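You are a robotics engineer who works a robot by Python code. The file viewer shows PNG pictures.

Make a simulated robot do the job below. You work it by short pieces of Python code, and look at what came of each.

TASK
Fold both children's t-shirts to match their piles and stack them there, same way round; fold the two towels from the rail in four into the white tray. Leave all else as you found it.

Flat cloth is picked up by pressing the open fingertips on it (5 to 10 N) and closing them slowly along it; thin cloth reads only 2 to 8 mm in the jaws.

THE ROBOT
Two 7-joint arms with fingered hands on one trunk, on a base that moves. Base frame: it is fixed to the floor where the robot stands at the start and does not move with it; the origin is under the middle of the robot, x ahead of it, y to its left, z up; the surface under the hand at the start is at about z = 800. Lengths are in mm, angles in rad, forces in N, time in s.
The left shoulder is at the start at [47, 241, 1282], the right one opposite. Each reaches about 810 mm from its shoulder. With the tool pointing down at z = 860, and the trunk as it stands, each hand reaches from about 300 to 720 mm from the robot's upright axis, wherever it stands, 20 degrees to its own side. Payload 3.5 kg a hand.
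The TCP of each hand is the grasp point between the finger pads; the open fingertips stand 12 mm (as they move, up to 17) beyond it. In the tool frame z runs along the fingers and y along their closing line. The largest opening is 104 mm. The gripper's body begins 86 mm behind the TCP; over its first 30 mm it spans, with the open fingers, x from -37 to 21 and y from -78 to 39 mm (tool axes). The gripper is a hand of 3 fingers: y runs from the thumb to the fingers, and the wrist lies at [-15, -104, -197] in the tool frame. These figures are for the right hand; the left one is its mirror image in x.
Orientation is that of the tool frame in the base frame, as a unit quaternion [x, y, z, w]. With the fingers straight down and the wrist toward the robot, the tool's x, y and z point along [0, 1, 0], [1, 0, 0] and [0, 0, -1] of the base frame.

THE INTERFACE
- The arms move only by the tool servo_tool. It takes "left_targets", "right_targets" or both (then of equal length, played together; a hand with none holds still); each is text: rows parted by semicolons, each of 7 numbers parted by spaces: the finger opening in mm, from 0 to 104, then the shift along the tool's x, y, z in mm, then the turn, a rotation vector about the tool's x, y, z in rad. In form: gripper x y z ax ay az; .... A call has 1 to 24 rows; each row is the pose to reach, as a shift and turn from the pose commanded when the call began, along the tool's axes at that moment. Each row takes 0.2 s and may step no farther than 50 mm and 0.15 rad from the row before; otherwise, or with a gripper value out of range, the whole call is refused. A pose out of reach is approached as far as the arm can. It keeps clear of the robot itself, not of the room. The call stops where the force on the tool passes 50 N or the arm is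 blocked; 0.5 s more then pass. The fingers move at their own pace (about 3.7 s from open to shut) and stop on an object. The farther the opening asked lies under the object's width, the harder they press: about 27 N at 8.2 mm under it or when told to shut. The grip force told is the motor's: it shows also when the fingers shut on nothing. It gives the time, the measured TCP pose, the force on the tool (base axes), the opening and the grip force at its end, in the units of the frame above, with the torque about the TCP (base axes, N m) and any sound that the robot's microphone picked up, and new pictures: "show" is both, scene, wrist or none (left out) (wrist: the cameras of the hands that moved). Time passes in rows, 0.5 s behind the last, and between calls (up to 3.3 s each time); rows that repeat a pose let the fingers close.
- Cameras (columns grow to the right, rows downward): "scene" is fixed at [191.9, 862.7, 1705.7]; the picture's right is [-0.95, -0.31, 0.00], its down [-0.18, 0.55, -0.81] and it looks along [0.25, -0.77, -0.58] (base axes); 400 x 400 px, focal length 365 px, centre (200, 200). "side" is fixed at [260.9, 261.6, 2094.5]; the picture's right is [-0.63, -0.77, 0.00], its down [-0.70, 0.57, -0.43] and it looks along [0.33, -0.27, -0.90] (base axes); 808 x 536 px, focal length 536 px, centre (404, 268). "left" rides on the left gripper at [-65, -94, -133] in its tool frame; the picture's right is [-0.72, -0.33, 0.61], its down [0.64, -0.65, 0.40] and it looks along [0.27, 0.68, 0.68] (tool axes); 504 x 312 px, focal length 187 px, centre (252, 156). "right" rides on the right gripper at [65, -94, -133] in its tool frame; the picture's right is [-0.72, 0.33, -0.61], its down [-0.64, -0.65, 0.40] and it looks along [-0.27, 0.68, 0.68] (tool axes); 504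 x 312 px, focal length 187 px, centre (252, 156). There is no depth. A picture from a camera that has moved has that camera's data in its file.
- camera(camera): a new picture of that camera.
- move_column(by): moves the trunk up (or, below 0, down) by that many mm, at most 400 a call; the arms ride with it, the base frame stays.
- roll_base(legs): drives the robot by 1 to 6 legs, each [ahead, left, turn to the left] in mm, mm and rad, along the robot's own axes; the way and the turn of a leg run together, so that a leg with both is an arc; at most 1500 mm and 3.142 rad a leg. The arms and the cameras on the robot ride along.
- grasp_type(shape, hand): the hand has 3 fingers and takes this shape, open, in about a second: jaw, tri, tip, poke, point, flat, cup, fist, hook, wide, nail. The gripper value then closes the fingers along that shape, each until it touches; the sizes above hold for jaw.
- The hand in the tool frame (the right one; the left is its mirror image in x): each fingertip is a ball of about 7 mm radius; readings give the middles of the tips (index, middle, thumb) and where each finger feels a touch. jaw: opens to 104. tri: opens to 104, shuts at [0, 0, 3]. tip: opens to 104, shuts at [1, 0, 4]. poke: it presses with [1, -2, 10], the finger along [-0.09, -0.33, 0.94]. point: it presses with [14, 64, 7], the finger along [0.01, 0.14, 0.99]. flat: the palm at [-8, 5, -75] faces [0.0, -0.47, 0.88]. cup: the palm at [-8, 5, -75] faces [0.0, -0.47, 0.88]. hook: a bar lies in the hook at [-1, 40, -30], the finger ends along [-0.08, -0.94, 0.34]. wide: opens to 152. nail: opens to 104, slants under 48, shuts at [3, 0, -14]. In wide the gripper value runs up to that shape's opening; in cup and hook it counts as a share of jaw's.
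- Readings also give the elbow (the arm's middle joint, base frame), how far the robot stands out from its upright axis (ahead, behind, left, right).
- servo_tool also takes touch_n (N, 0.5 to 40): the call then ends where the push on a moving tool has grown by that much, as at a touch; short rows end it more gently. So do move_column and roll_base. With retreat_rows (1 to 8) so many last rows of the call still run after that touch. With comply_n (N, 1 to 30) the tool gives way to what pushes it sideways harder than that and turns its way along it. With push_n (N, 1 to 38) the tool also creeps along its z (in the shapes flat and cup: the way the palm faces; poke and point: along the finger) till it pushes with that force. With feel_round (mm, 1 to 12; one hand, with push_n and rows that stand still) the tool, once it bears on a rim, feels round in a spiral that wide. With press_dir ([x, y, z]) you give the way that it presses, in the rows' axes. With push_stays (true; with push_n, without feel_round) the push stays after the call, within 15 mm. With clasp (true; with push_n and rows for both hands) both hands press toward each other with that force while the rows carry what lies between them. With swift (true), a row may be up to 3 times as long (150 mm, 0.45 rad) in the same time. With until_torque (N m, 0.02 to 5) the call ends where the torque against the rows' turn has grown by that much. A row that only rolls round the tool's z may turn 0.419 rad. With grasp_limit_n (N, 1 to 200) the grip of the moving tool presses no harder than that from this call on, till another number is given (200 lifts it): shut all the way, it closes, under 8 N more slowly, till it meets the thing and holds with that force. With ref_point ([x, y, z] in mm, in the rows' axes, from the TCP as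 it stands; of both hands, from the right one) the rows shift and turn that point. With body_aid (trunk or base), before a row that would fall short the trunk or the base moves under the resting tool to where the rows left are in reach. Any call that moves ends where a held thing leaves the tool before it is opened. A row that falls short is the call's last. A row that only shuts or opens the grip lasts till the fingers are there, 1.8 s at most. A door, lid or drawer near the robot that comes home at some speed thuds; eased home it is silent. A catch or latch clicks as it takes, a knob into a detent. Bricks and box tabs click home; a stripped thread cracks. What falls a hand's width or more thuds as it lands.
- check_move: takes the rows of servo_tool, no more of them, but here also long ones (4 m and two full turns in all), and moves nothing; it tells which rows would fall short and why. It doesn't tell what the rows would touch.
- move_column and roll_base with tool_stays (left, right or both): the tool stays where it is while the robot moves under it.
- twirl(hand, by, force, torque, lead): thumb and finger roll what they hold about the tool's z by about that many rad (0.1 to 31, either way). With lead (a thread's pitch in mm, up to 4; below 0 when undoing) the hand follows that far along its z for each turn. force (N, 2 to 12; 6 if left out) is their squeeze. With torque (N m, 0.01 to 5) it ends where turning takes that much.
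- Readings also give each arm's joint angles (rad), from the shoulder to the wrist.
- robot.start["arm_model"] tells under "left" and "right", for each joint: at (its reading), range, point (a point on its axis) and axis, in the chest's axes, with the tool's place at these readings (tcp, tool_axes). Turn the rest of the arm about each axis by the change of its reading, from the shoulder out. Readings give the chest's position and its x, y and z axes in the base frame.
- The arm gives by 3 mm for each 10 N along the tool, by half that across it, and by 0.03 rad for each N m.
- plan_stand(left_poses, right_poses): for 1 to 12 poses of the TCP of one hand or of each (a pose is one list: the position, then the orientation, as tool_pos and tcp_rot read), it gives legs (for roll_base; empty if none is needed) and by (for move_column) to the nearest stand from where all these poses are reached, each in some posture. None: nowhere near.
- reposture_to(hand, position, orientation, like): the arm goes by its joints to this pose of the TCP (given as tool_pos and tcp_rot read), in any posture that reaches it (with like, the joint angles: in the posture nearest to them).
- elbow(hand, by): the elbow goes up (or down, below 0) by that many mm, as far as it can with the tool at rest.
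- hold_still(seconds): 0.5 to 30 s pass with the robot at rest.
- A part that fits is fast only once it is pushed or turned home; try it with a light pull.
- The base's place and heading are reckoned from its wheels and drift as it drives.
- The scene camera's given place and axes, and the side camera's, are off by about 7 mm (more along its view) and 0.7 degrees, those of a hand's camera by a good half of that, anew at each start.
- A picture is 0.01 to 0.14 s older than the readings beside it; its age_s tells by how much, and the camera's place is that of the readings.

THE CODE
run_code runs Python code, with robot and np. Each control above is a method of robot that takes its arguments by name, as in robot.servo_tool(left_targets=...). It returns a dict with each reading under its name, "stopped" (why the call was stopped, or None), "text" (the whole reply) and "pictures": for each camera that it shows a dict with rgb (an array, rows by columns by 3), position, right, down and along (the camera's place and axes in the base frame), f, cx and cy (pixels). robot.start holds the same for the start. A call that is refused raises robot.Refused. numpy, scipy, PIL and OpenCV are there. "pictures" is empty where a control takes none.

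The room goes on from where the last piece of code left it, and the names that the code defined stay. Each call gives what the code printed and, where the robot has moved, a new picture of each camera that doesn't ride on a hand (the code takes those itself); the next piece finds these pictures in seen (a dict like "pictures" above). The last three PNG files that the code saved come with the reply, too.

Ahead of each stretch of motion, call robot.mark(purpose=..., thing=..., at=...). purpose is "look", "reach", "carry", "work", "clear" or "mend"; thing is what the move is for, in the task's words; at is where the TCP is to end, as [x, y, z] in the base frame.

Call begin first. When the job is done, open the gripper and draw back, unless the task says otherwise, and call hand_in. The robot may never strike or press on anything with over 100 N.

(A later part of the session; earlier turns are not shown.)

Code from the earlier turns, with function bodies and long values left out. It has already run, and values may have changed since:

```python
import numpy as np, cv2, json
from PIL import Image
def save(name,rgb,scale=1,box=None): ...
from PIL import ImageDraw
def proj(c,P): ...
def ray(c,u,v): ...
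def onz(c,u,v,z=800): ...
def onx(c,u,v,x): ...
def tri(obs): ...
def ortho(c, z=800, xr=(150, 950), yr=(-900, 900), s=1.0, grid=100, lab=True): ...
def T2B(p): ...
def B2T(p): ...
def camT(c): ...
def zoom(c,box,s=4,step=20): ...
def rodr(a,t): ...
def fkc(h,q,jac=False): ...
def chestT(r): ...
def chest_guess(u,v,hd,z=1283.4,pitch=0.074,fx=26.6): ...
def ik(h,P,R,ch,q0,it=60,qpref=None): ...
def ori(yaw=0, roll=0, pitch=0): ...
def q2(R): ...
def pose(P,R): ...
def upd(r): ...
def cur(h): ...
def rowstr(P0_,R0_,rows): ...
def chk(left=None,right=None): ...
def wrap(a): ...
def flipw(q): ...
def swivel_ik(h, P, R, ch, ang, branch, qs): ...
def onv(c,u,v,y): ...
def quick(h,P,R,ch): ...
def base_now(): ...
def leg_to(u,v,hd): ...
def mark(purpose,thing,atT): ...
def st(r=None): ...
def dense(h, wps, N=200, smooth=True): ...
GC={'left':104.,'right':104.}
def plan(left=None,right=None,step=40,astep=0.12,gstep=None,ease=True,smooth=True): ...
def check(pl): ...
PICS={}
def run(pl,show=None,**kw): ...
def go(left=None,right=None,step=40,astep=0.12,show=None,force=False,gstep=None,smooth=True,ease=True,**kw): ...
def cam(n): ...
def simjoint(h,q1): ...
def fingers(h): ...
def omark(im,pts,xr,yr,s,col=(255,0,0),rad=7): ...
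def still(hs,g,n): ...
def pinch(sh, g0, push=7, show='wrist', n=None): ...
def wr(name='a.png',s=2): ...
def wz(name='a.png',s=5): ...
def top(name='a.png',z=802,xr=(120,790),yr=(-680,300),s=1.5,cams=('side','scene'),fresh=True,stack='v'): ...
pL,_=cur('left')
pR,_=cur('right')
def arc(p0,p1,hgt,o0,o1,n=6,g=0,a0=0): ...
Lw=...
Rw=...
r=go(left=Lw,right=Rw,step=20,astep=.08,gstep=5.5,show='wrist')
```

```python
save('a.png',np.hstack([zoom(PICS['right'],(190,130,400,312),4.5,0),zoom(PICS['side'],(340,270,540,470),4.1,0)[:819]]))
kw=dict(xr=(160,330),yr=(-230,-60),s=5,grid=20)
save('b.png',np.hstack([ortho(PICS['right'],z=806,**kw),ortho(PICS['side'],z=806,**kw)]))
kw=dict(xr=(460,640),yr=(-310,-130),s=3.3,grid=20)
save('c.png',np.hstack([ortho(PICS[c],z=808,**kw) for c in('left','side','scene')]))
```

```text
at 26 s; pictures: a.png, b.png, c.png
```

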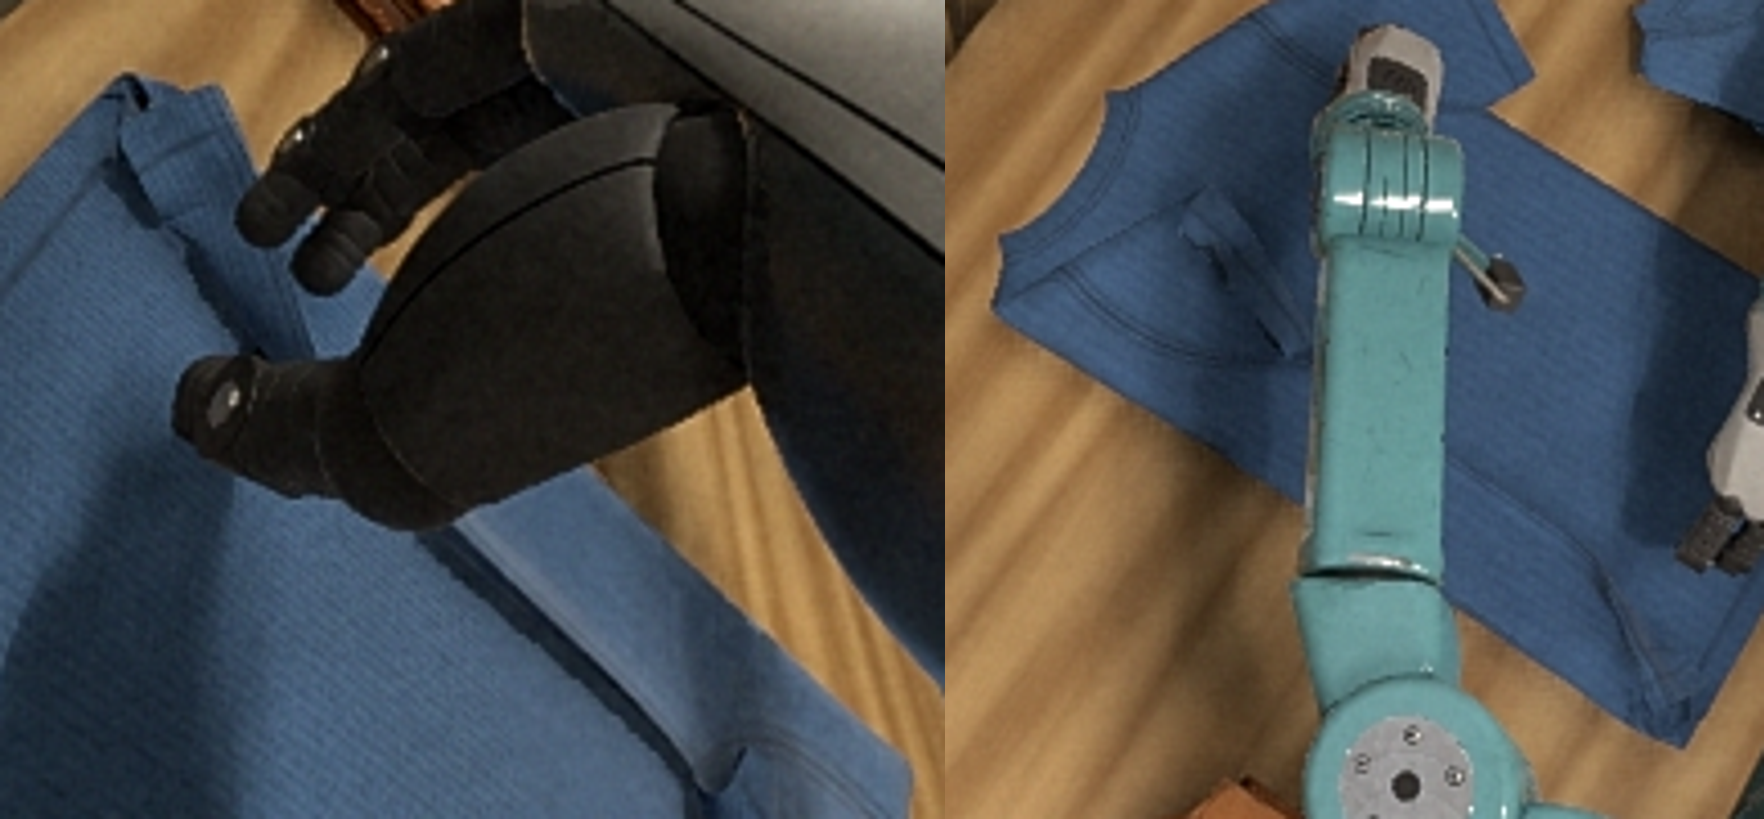

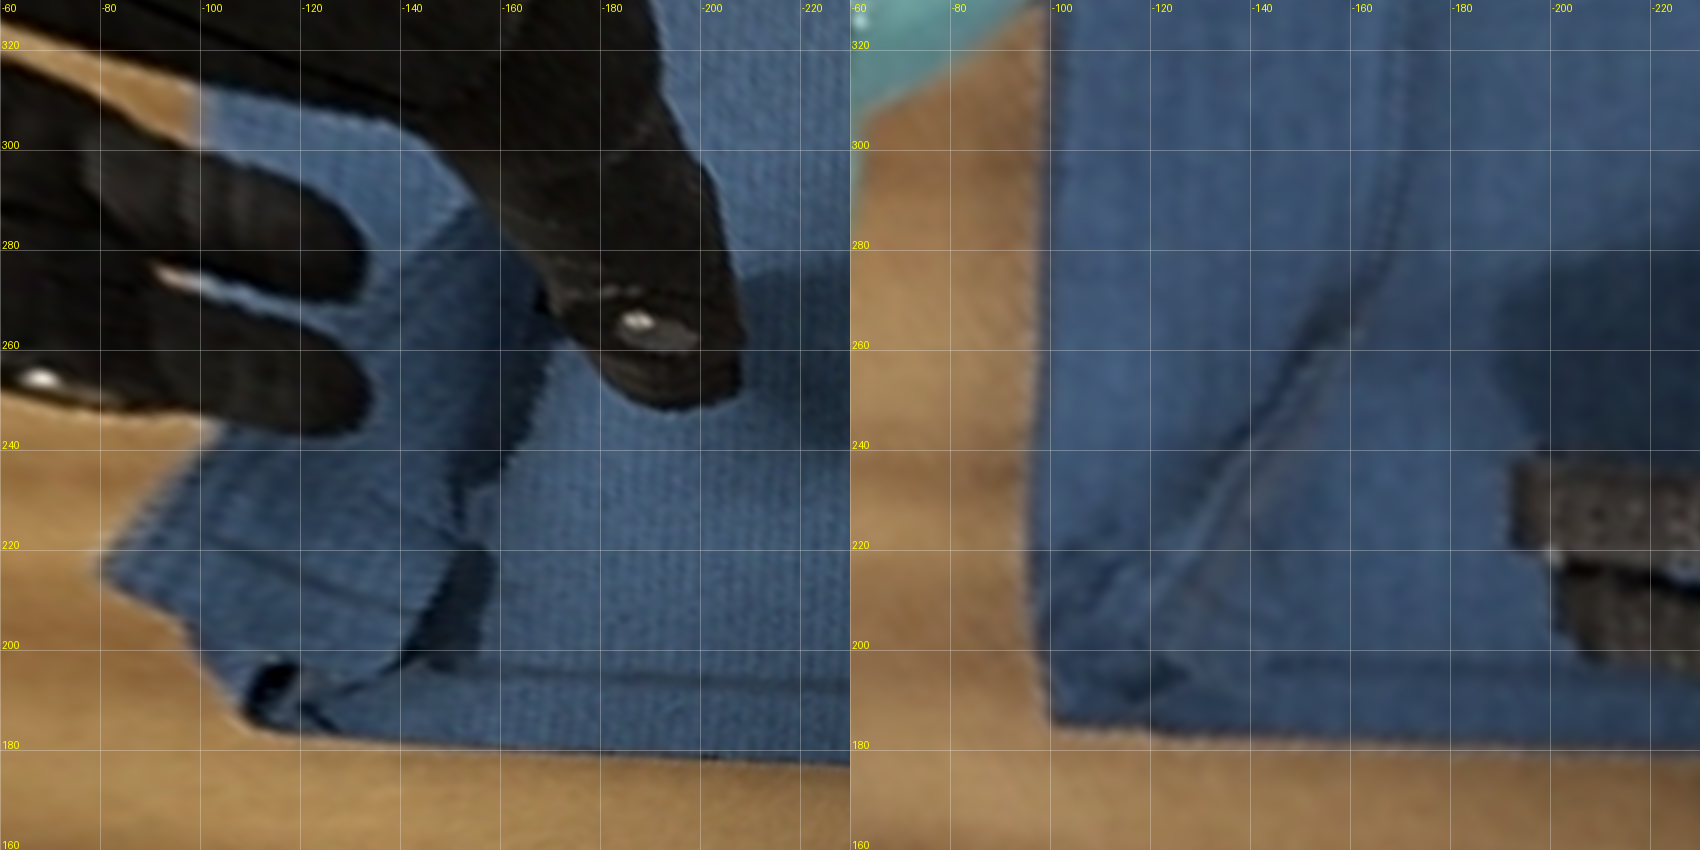

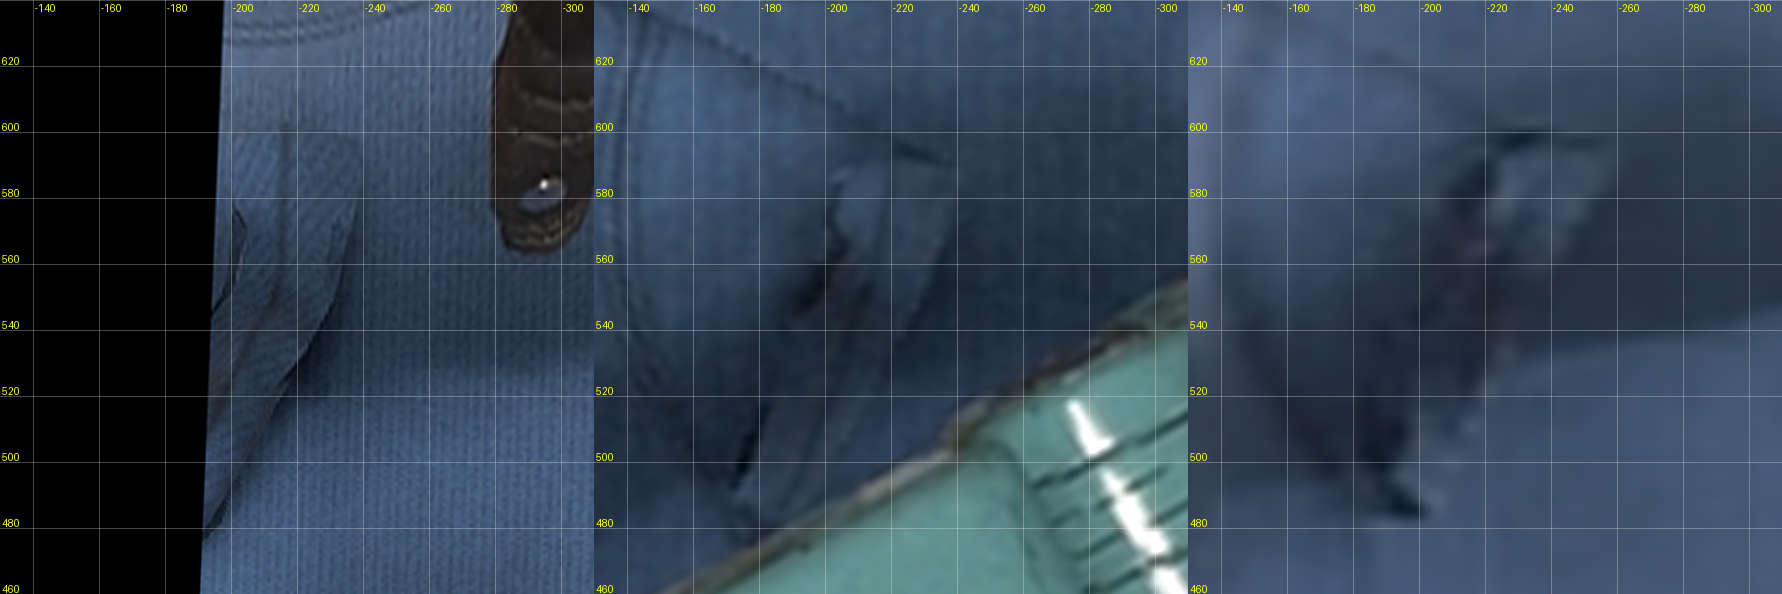

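```python
mark('mend','blue t-shirt, doubled sleeve end and hem corner',[535,-270,818])
Lw=[(14,[560,-200,862],ori(-85,8,0)),(12,[570,-178,835],ori(-85,8,0)),(12,[568,-182,819],ori(-85,8,0))]
Rw=[(14,[228,-125,865],ori(98,0,0)),(12,[230,-92,840],ori(100,0,0)),(12,[229,-98,822],ori(100,0,0))]
r=go(left=Lw,right=Rw,step=35,astep=.1,show='wrist');st(r);wz('c.png')
Lw=[(12,[553,-220,819],ori(-82,8,0)),(12,[535,-265,818.5],ori(-78,8,0)),(20,[515,-280,870],ori(-76,10,0))]
Rw=[(12,[217,-135,819],ori(100,0,0)),(12,[203,-180,818.5],ori(100,0,0)),(20,[225,-215,875],ori(95,0,5))]
r=go(left=Lw,right=Rw,step=18,astep=.08,show='wrist');st(r)
wr('b.png')
top(yr=(-560,160),s=1.25,stack='h')
```

```text
stopped: None | t 27.6 | []
  left [ 567.8 -182.   818.8] z [ 0.14  0.01 -0.99] y [ 0.08 -1.    0.  ] open 13.0 gf 0.2 F [ 0.1 -0.1  0.9] q [ 1.38  0.08 -1.23  0.6   1.67 -1.03 -1.23] elb [ 293.   29. 1063.]
  right [229.6 -97.3 821.7] z [-0.  0. -1.] y [-0.17  0.98  0.  ] open 9.6 gf 0.1 F [-0.2  0.1  0.1] q [ 1.37  0.18 -1.7   1.89  1.17 -0.85 -0.01] elb [ 283. -476. 1049.]
stopped: None | t 30.3 | []
  left [ 515.4 -280.3  869.2] z [ 0.17  0.04 -0.98] y [ 0.25 -0.97  0.  ] open 19.5 gf 0.1 F [ 0.2 -0.1  0.8] q [ 1.47  0.12 -1.46  1.13  1.36 -0.86 -0.39] elb [ 299.   37. 1085.]
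  right [ 223.8 -215.8  875.5] z [-0.01  0.09 -1.  ] y [-0.08  0.99  0.09] open 19.2 gf 0.1 F [-0.2  0.4 -0.4] q [ 1.45  0.67 -1.67  2.31  1.22 -0.79 -0.01] elb [ 245. -615. 1087.]
at 30 s; pictures: scene, side, c.png, b.png, a.png
```

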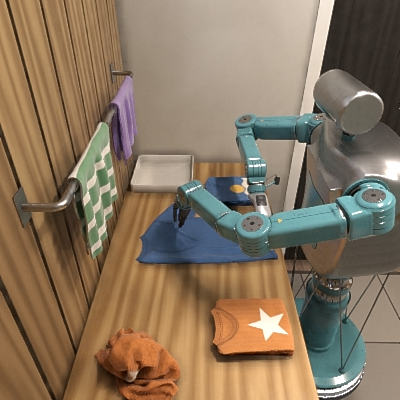

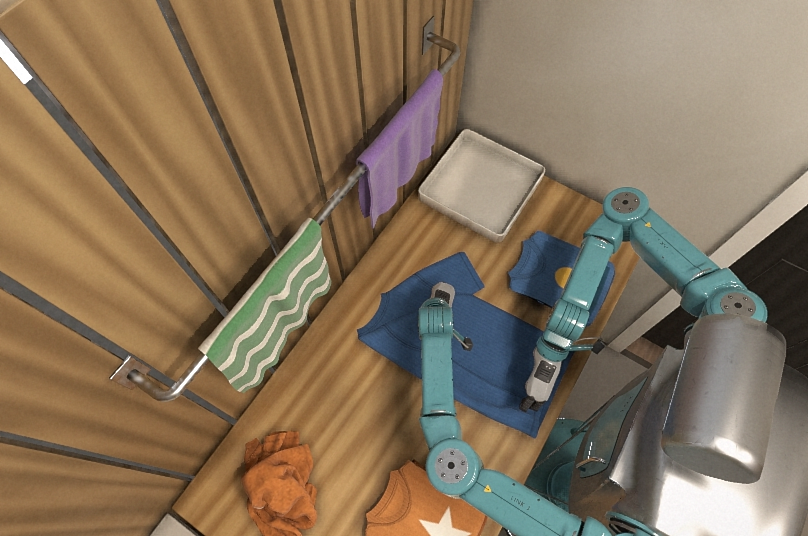

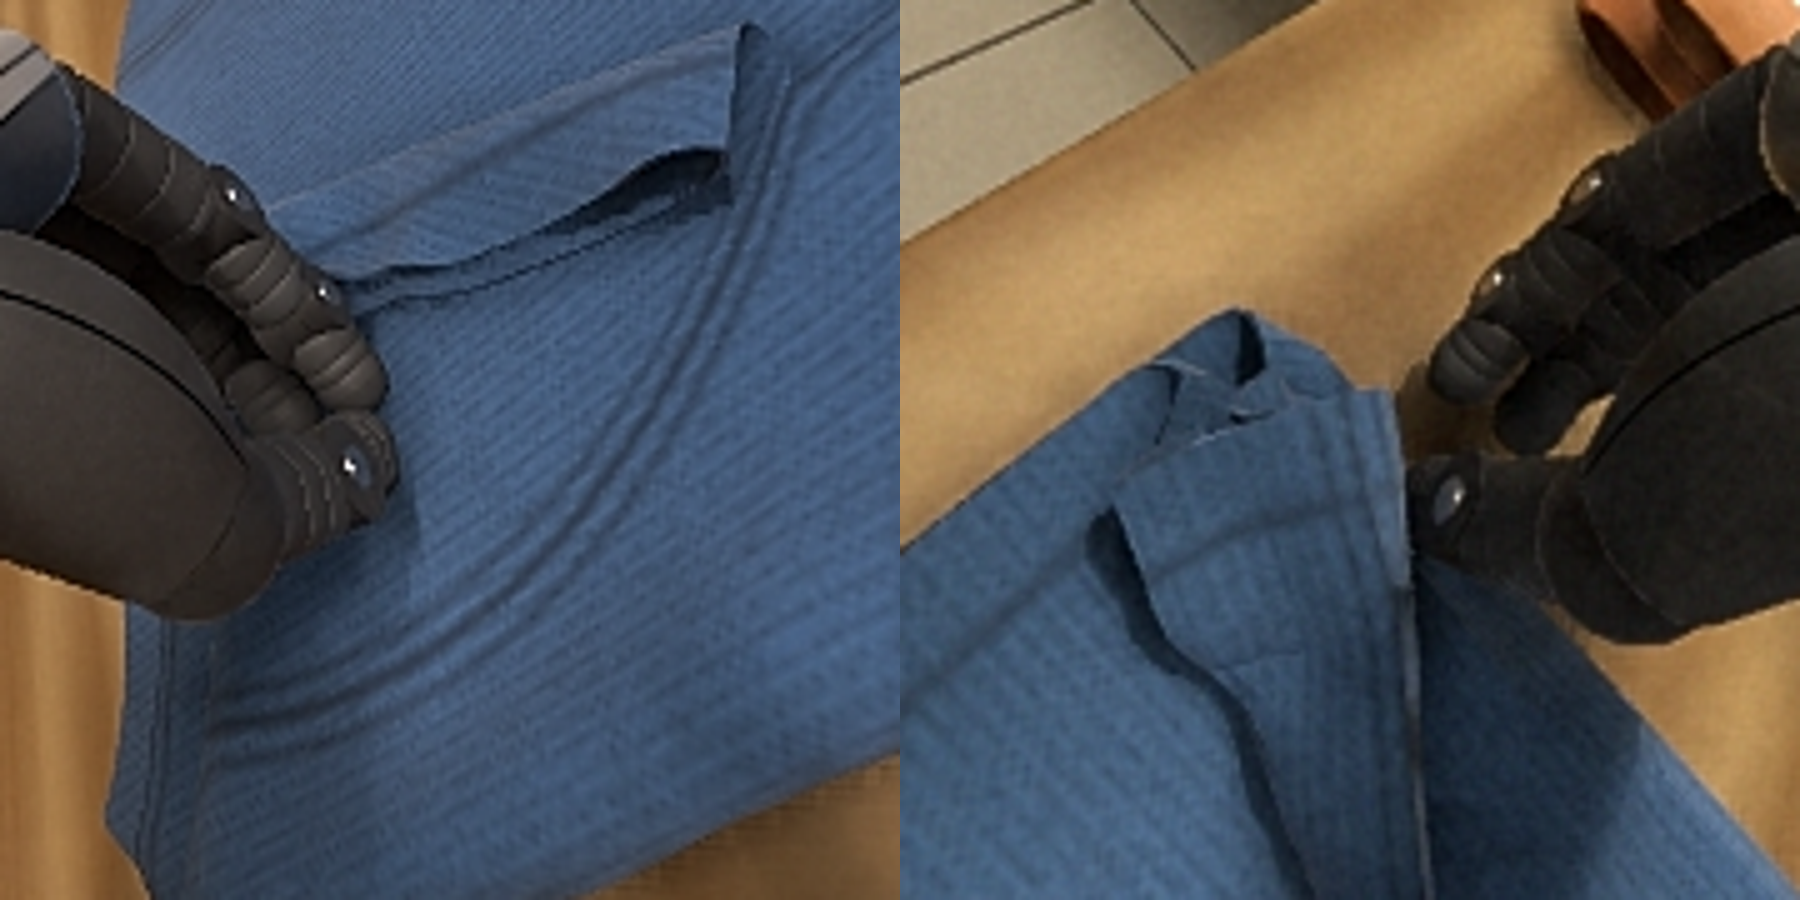

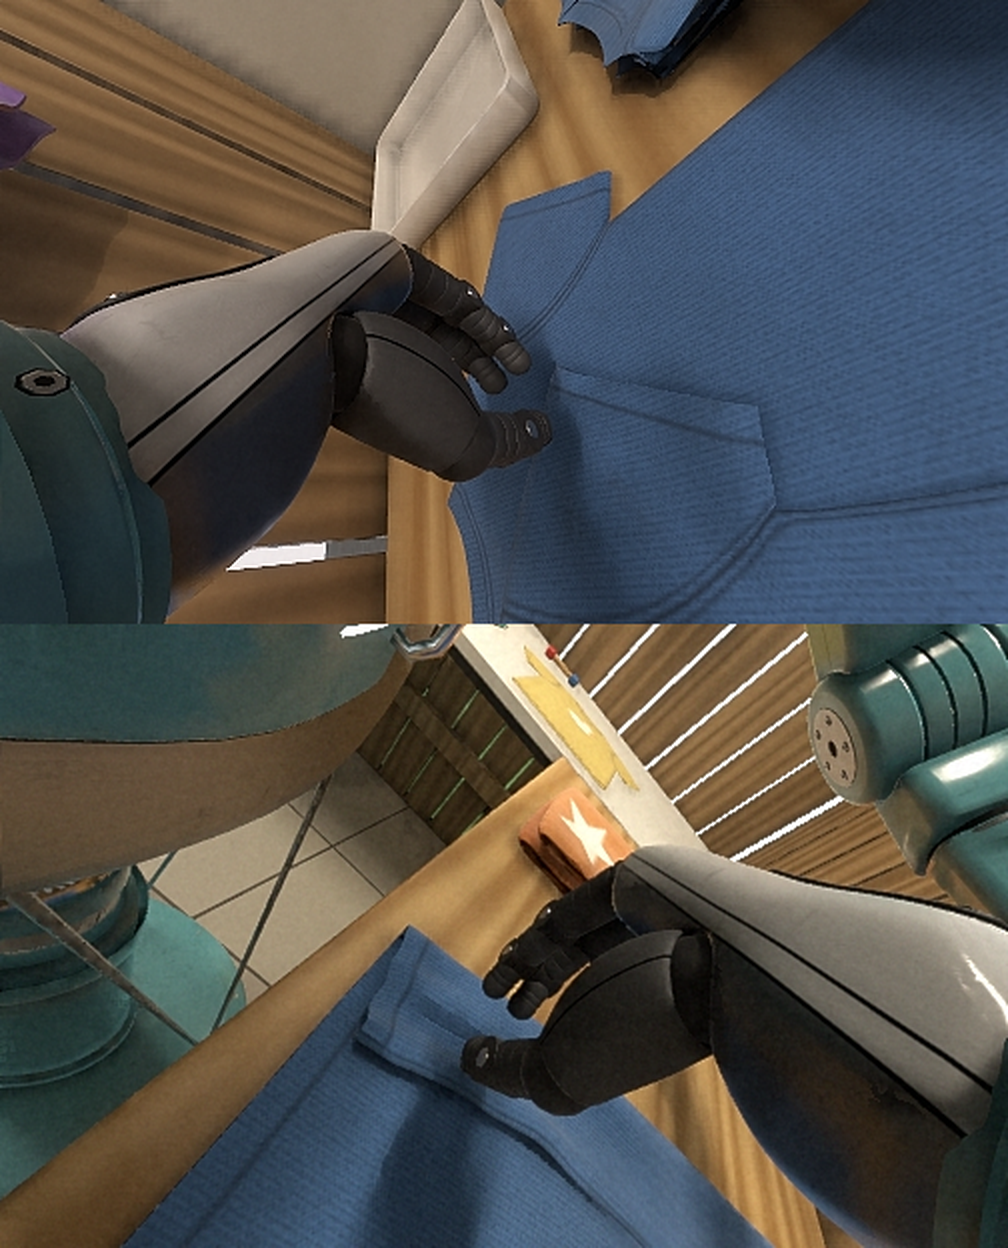

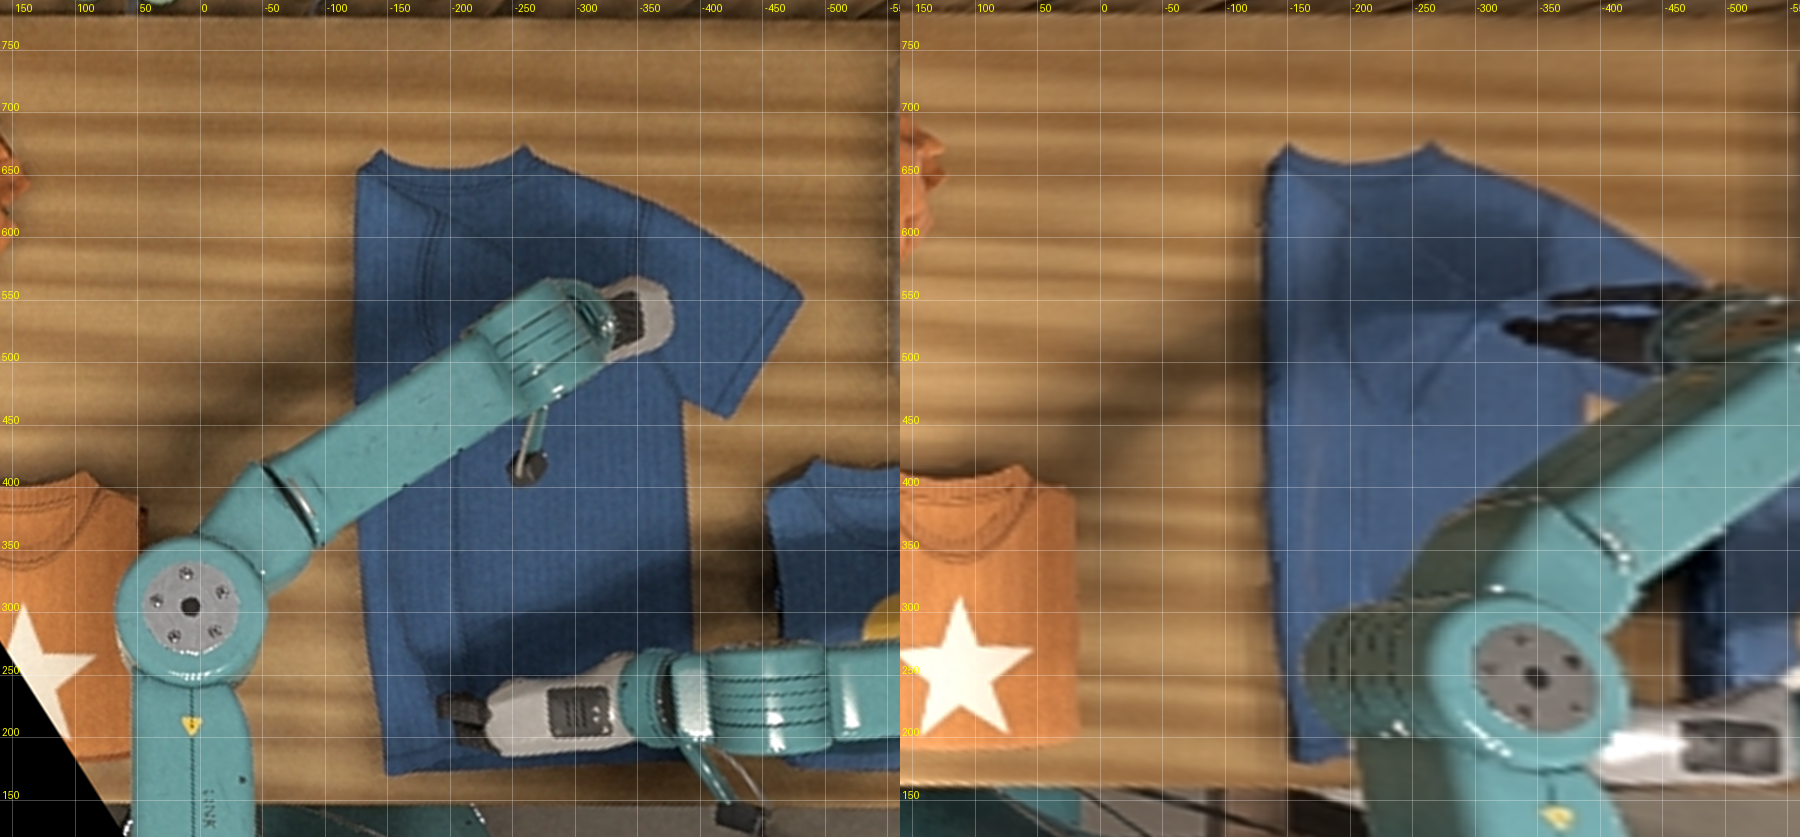

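```python
mark('mend','blue t-shirt, left flap',[545,-168,817])
Lw=[(14,[540,-190,850],ori(-75,0,0)),(12,[545,-168,822],ori(-75,0,0))]
Rw=[(14,[240,-192,850],ori(92,0,0)),(12,[245,-184,822],ori(92,0,0))]
r=go(left=Lw,right=Rw,step=35,astep=.1);st(r)
r=go(left=[(12,[545,-168,816.5],ori(-75))],right=[(12,[245,-184,816.5],ori(92))],step=3,ease=False,show='wrist');st(r);wz('c.png')
for h in('left','right'): print(h,fingers(h).round(1))
print([l for l in r['text'].split('\n') if 'touch' in l or 'feel' in l])
```

```text
stopped: None | t 31.8 | []
  left [ 544.7 -167.6  823. ] z [ 0.  0. -1.] y [ 0.26 -0.97  0.  ] open 12.5 gf 0.1 F [-0.2 -0.4  0.5] q [ 1.36  0.23 -1.29  0.85  1.65 -1.01 -0.87] elb [ 289.   71. 1058.]
  right [ 245.5 -184.3  821.7] z [-0. -0. -1.] y [-0.04  1.   -0.  ] open 11.2 gf 0.1 F [0.1 0.2 0. ] q [ 1.4   0.48 -1.73  2.1   1.1  -0.82  0.09] elb [ 265. -564. 1062.]
stopped: None | t 32.9 | []
  left [ 545.3 -168.7  816.3] z [ 0.  0. -1.] y [ 0.26 -0.97 -0.  ] open 11.6 gf 0.1 F [-0.1  0.3  1.3] q [ 1.35  0.21 -1.28  0.82  1.65 -1.   -0.89] elb [ 289.   67. 1055.]
  right [ 245.5 -184.2  816.6] z [-0. -0. -1.] y [-0.04  1.   -0.  ] open 12.9 gf 0.0 F [-0.   0.3  0.4] q [ 1.39  0.48 -1.74  2.1   1.09 -0.81  0.08] elb [ 264. -564. 1059.]
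left [[ 542.8 -182.2  811.9]
 [ 558.9 -177.8  812.4]
 [ 542.2 -155.2  813.2]]
right [[ 239.1 -171.5  812.6]
 [ 256.2 -171.3  812. ]
 [ 245.7 -196.8  813.4]]
[]
at 33 s; pictures: scene, side, c.png
```

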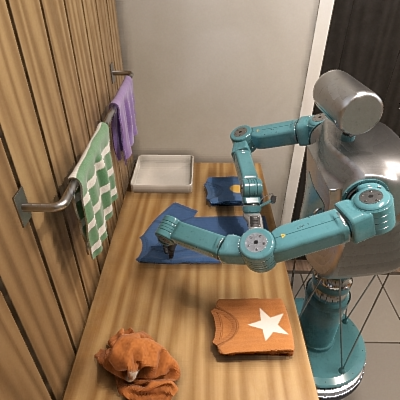

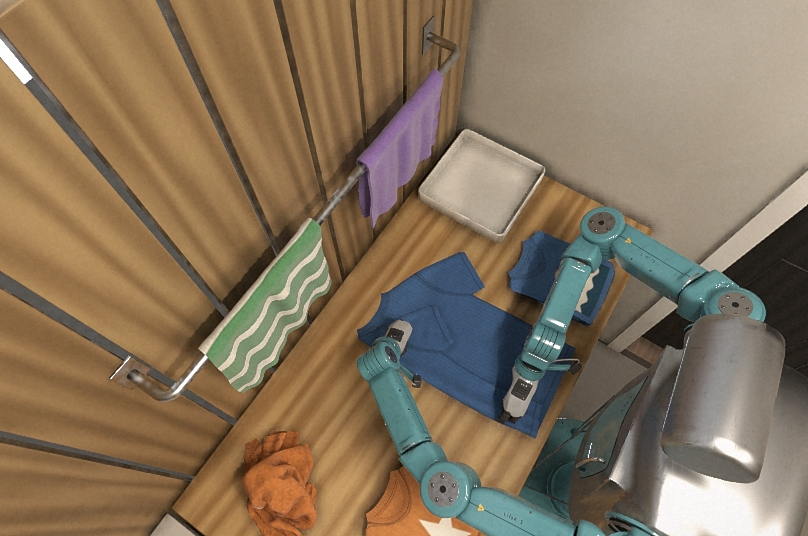

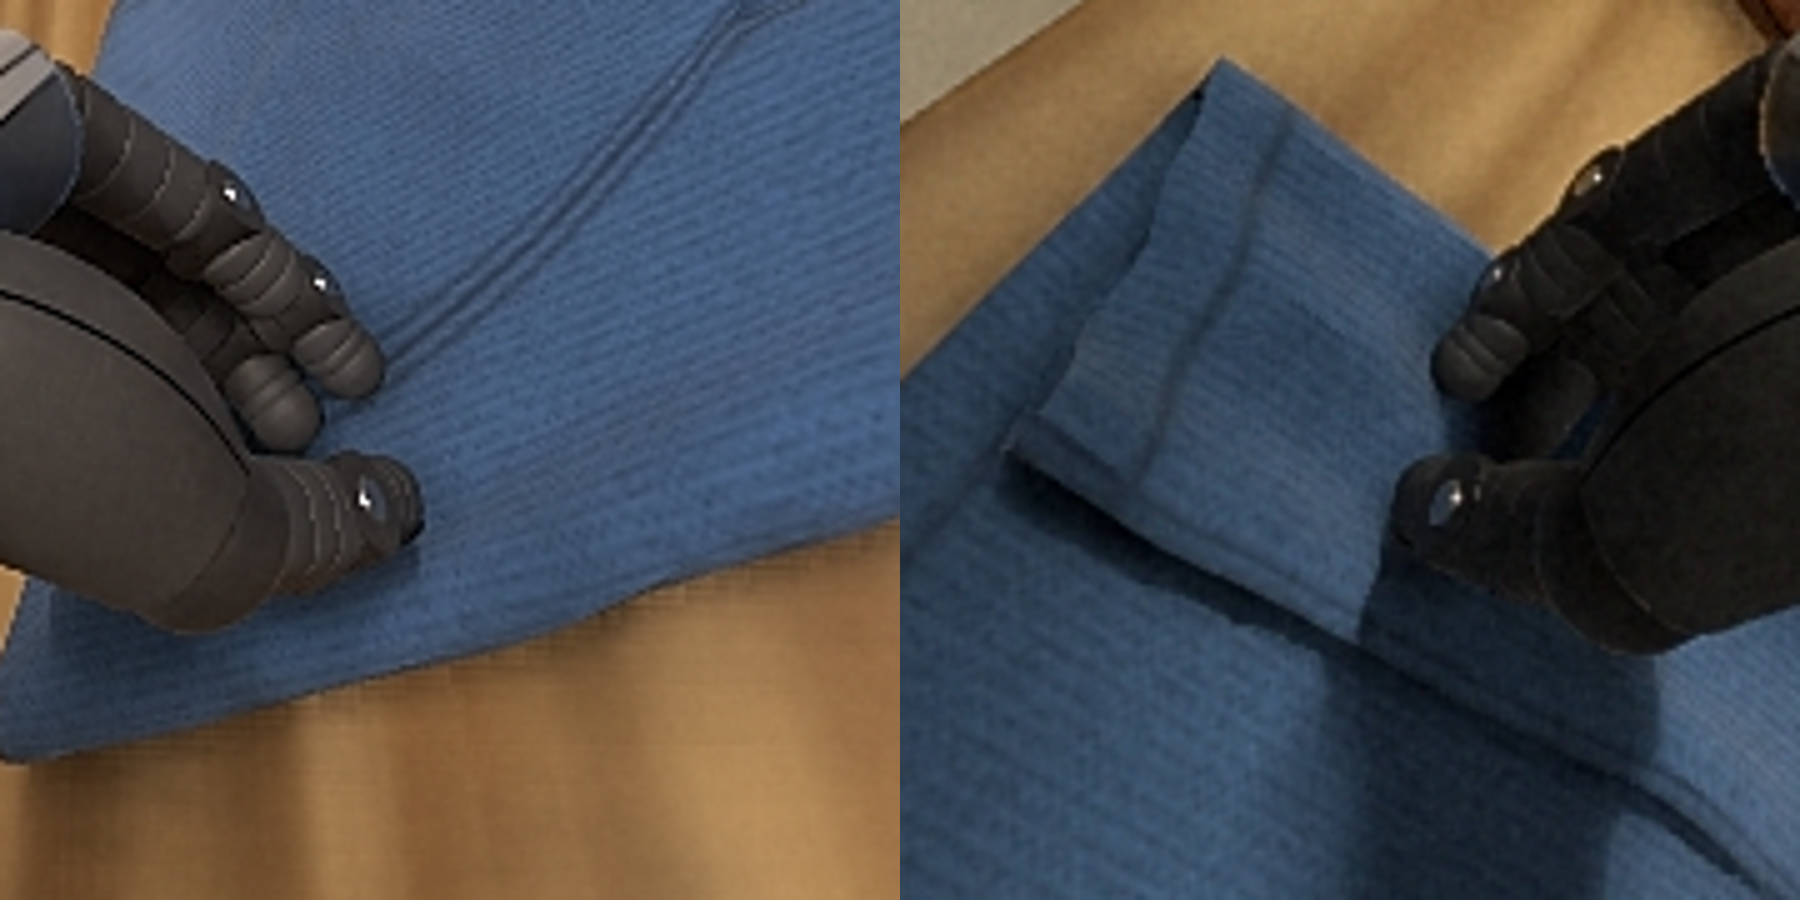

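```python
mark('mend','blue t-shirt, left flap',[547,-132,816])
r=go(left=[(12,[548,-132,816],ori(-75))],right=[(12,[243,-148,816],ori(92))],step=10,show='wrist');st(r);wz('c.png')
top(yr=(-560,160),s=1.25,stack='h')
```

```text
stopped: None | t 34.3 | []
  left [ 547.7 -131.8  816.1] z [ 0. -0. -1.] y [ 0.26 -0.97  0.  ] open 12.1 gf 0.0 F [-0.4 -0.6  1. ] q [ 1.36  0.29 -1.3   0.85  1.71 -1.02 -0.95] elb [ 285.   91. 1058.]
  right [ 242.7 -147.5  816.2] z [ 0.    0.01 -1.  ] y [-0.03  1.    0.01] open 13.0 gf 0.0 F [-0.3 -0.3  0.3] q [ 1.36  0.36 -1.72  2.02  1.05 -0.84  0.13] elb [ 273. -529. 1050.]
at 34 s; pictures: scene, side, c.png, a.png
```

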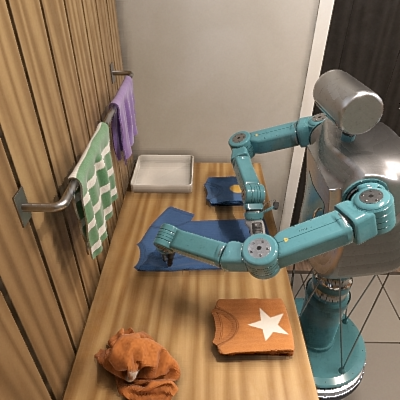

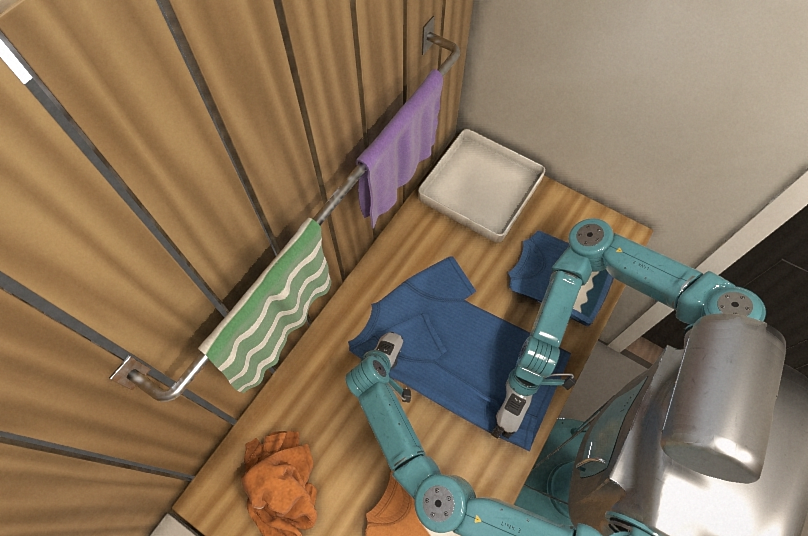

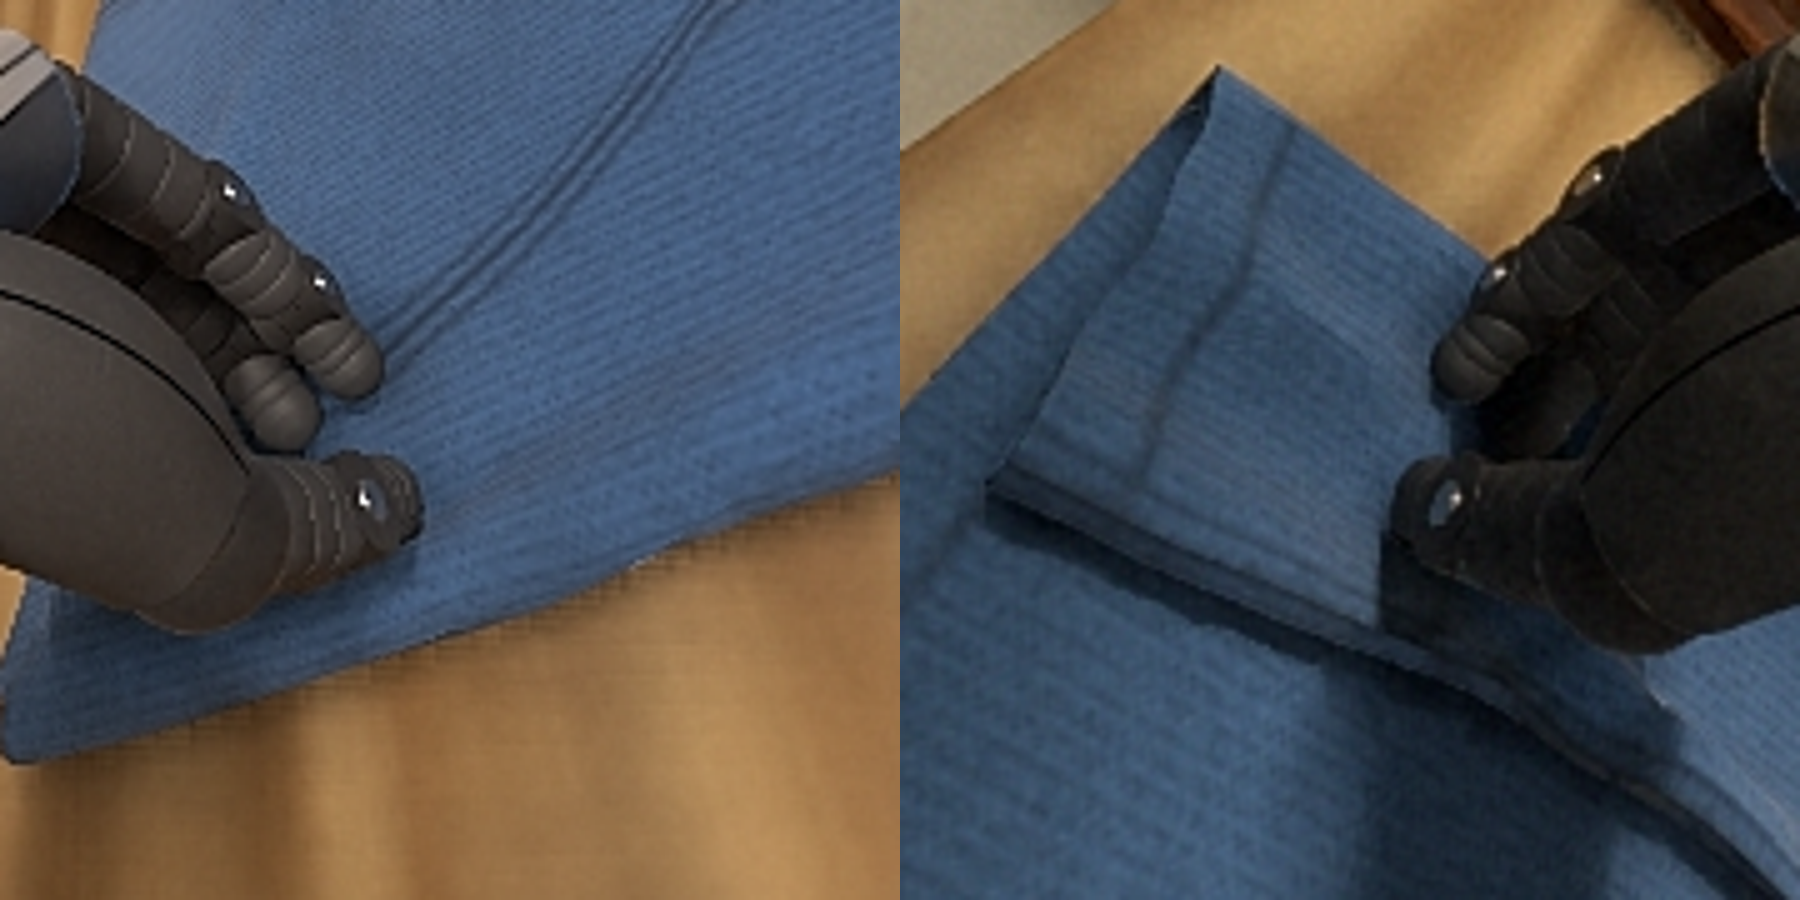

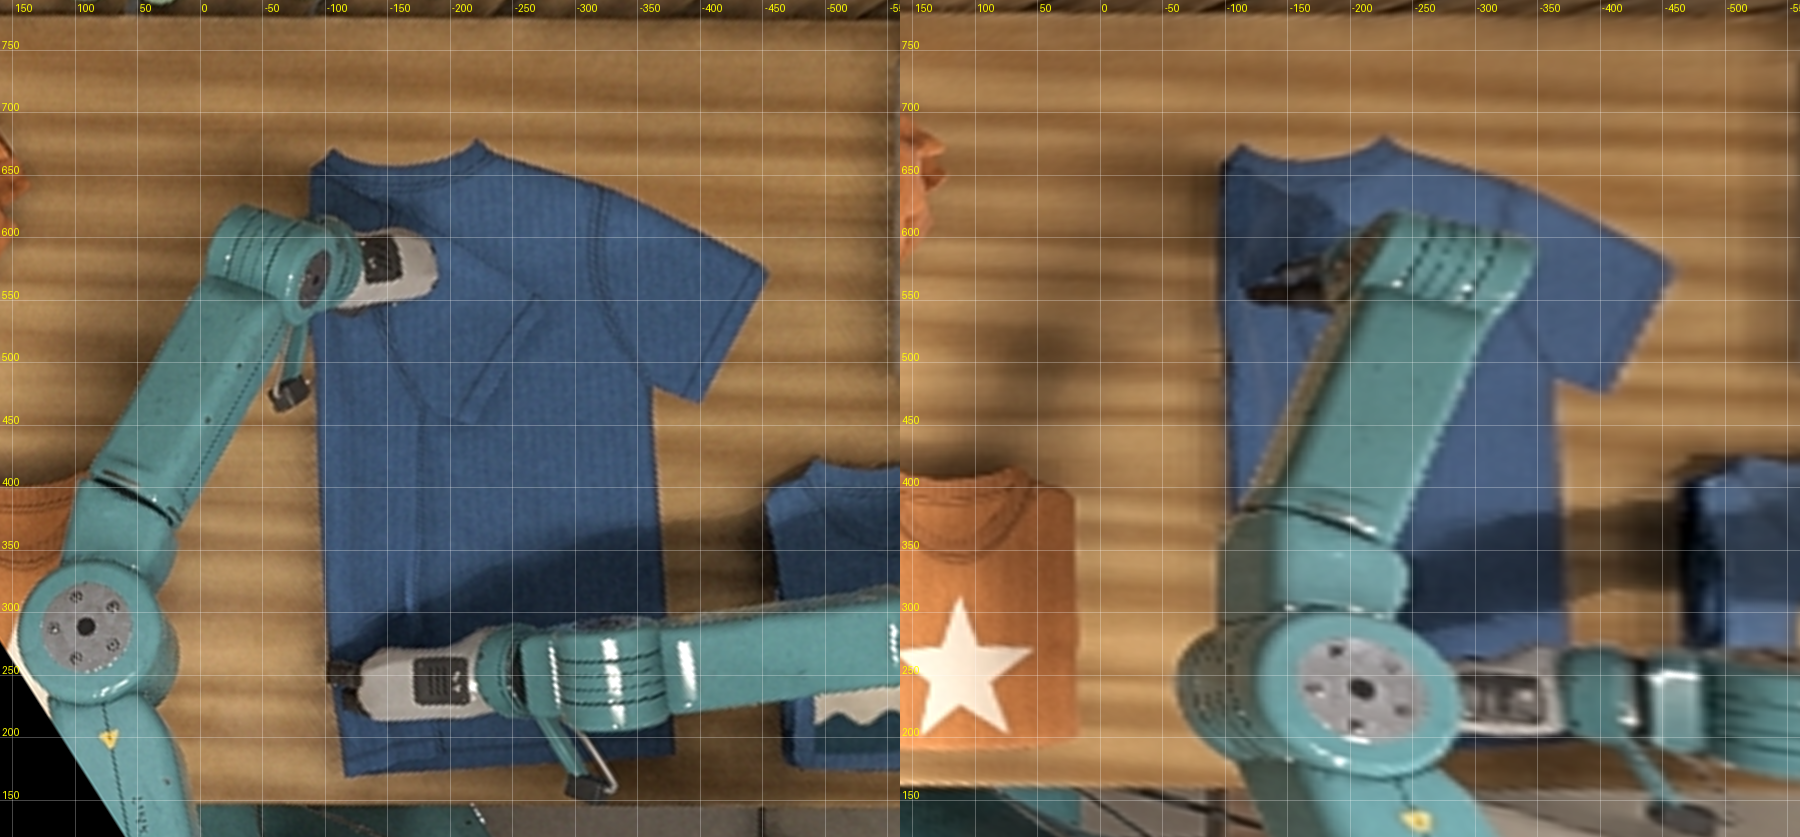

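```python
mark('reach','blue t-shirt, right sleeve',[553,-418,840])
Rw=[(16,[255,-165,865],ori(90)),(26,[440,-370,890],ori(70)),(28,[550,-416,842],ori(63))]
r=go(right=Rw,step=45,show='wrist');st(r)
def look(h,name='a.png',z=802,half=90,s=5,extra=()):
    p=cur(h)[0];xr=(int(p[0]-half),int(p[0]+half));yr=(int(p[1]-half),int(p[1]+half))
    return omark(ortho(PICS[h],z=z,xr=xr,yr=yr,s=s,grid=20),list(fingers(h))+list(extra),xr,yr,s)
save('a.png',look('right'))
```

```text
stopped: None | t 37.2 | []
  left [ 547.8 -131.8  816.3] z [ 0.  0. -1.] y [ 0.26 -0.97 -0.  ] open 13.0 gf 0.0 F [-0.4 -0.9  0.8] q [ 1.36  0.29 -1.3   0.85  1.71 -1.02 -0.95] elb [ 285.   91. 1058.]
  right [ 549.  -415.9  842.3] z [-0. -0. -1.] y [ 0.45  0.89 -0.  ] open 27.8 gf 0.0 F [-0.4  0.2  0. ] q [ 1.44  0.61 -1.43  1.04  1.86 -0.95 -0.87] elb [ 254. -601. 1087.]
at 37 s; pictures: scene, side, a.png
```

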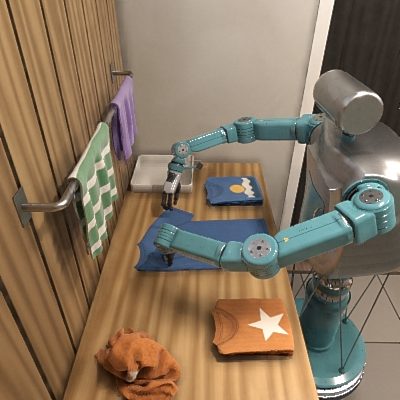

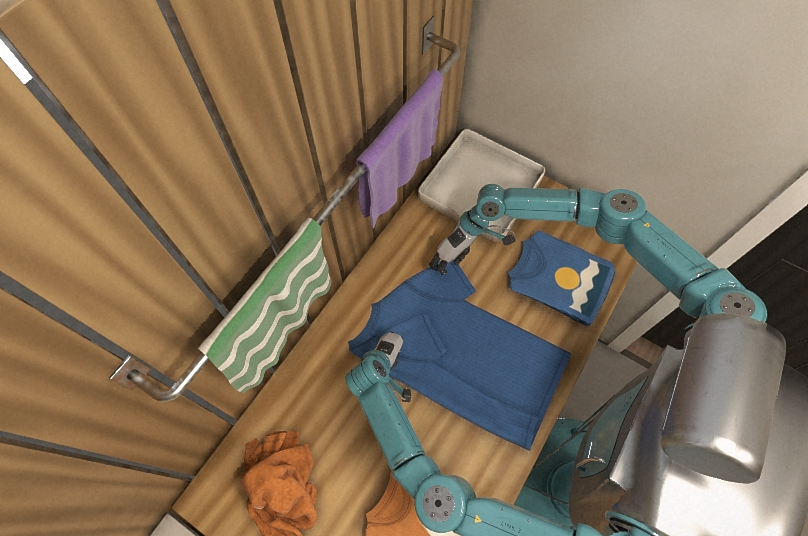

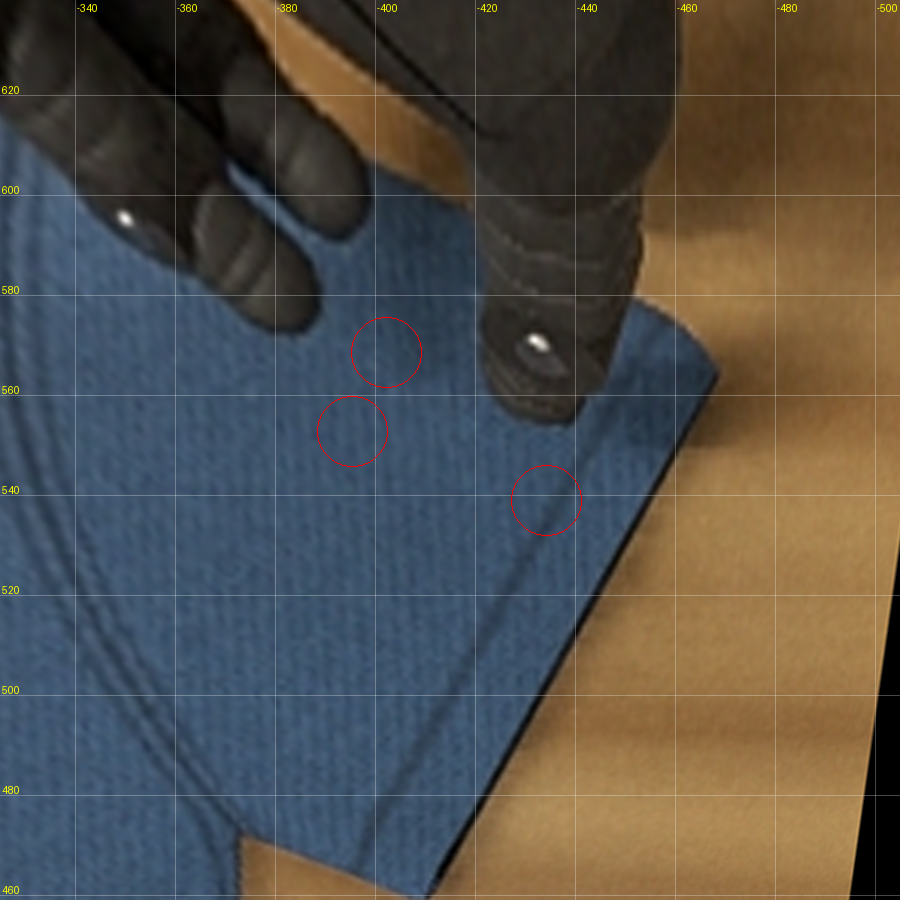

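```python
def fz(h,s=12):
    c=cam(h);uv,z=proj(c,fingers(h));m=uv.mean(0);box=(int(m[0]-36),int(m[1]-36),int(m[0]+36),int(m[1]+36))
    rgb=np.clip((np.asarray(c['rgb'])/255.)**0.55*255,0,255)
    im=Image.fromarray(zoom(dict(rgb=rgb),box,s,10));D=ImageDraw.Draw(im)
    for (u,v),d in zip(uv,z):
        r=7*c['f']/d*s;x=(u-box[0])*s;y=(v-box[1])*s;D.ellipse([x-r,y-r,x+r,y+r],outline=(255,0,0))
    print(h,uv,z)
    return np.array(im)
save('a.png',np.hstack([fz('left'),fz('right')]))
def overlay(cn,box,s=6):
    c=cam(cn);im=Image.fromarray(zoom(c,box,s,10));D=ImageDraw.Draw(im)
    for h in('left','right'):
        uv,z=proj(c,fingers(h))
        for (u,v),d in zip(uv,z):
            r=7*c['f']/d*s;x=(u-box[0])*s;y=(v-box[1])*s;D.ellipse([x-r,y-r,x+r,y+r],outline=(255,0,0))
    return np.array(im)
save('b.png',np.hstack([overlay('side',(410,235,480,305),12),overlay('scene',(135,195,205,265),12)]))
```

```text
left [[257.3  178.02]
 [245.91 189.65]
 [262.54 205.36]] [180.93 186.4  165.23]
right [[248.22 174.21]
 [260.24 183.94]
 [236.81 212.11]] [186.78 192.61 160.06]
at 37 s; pictures: a.png, b.png
```

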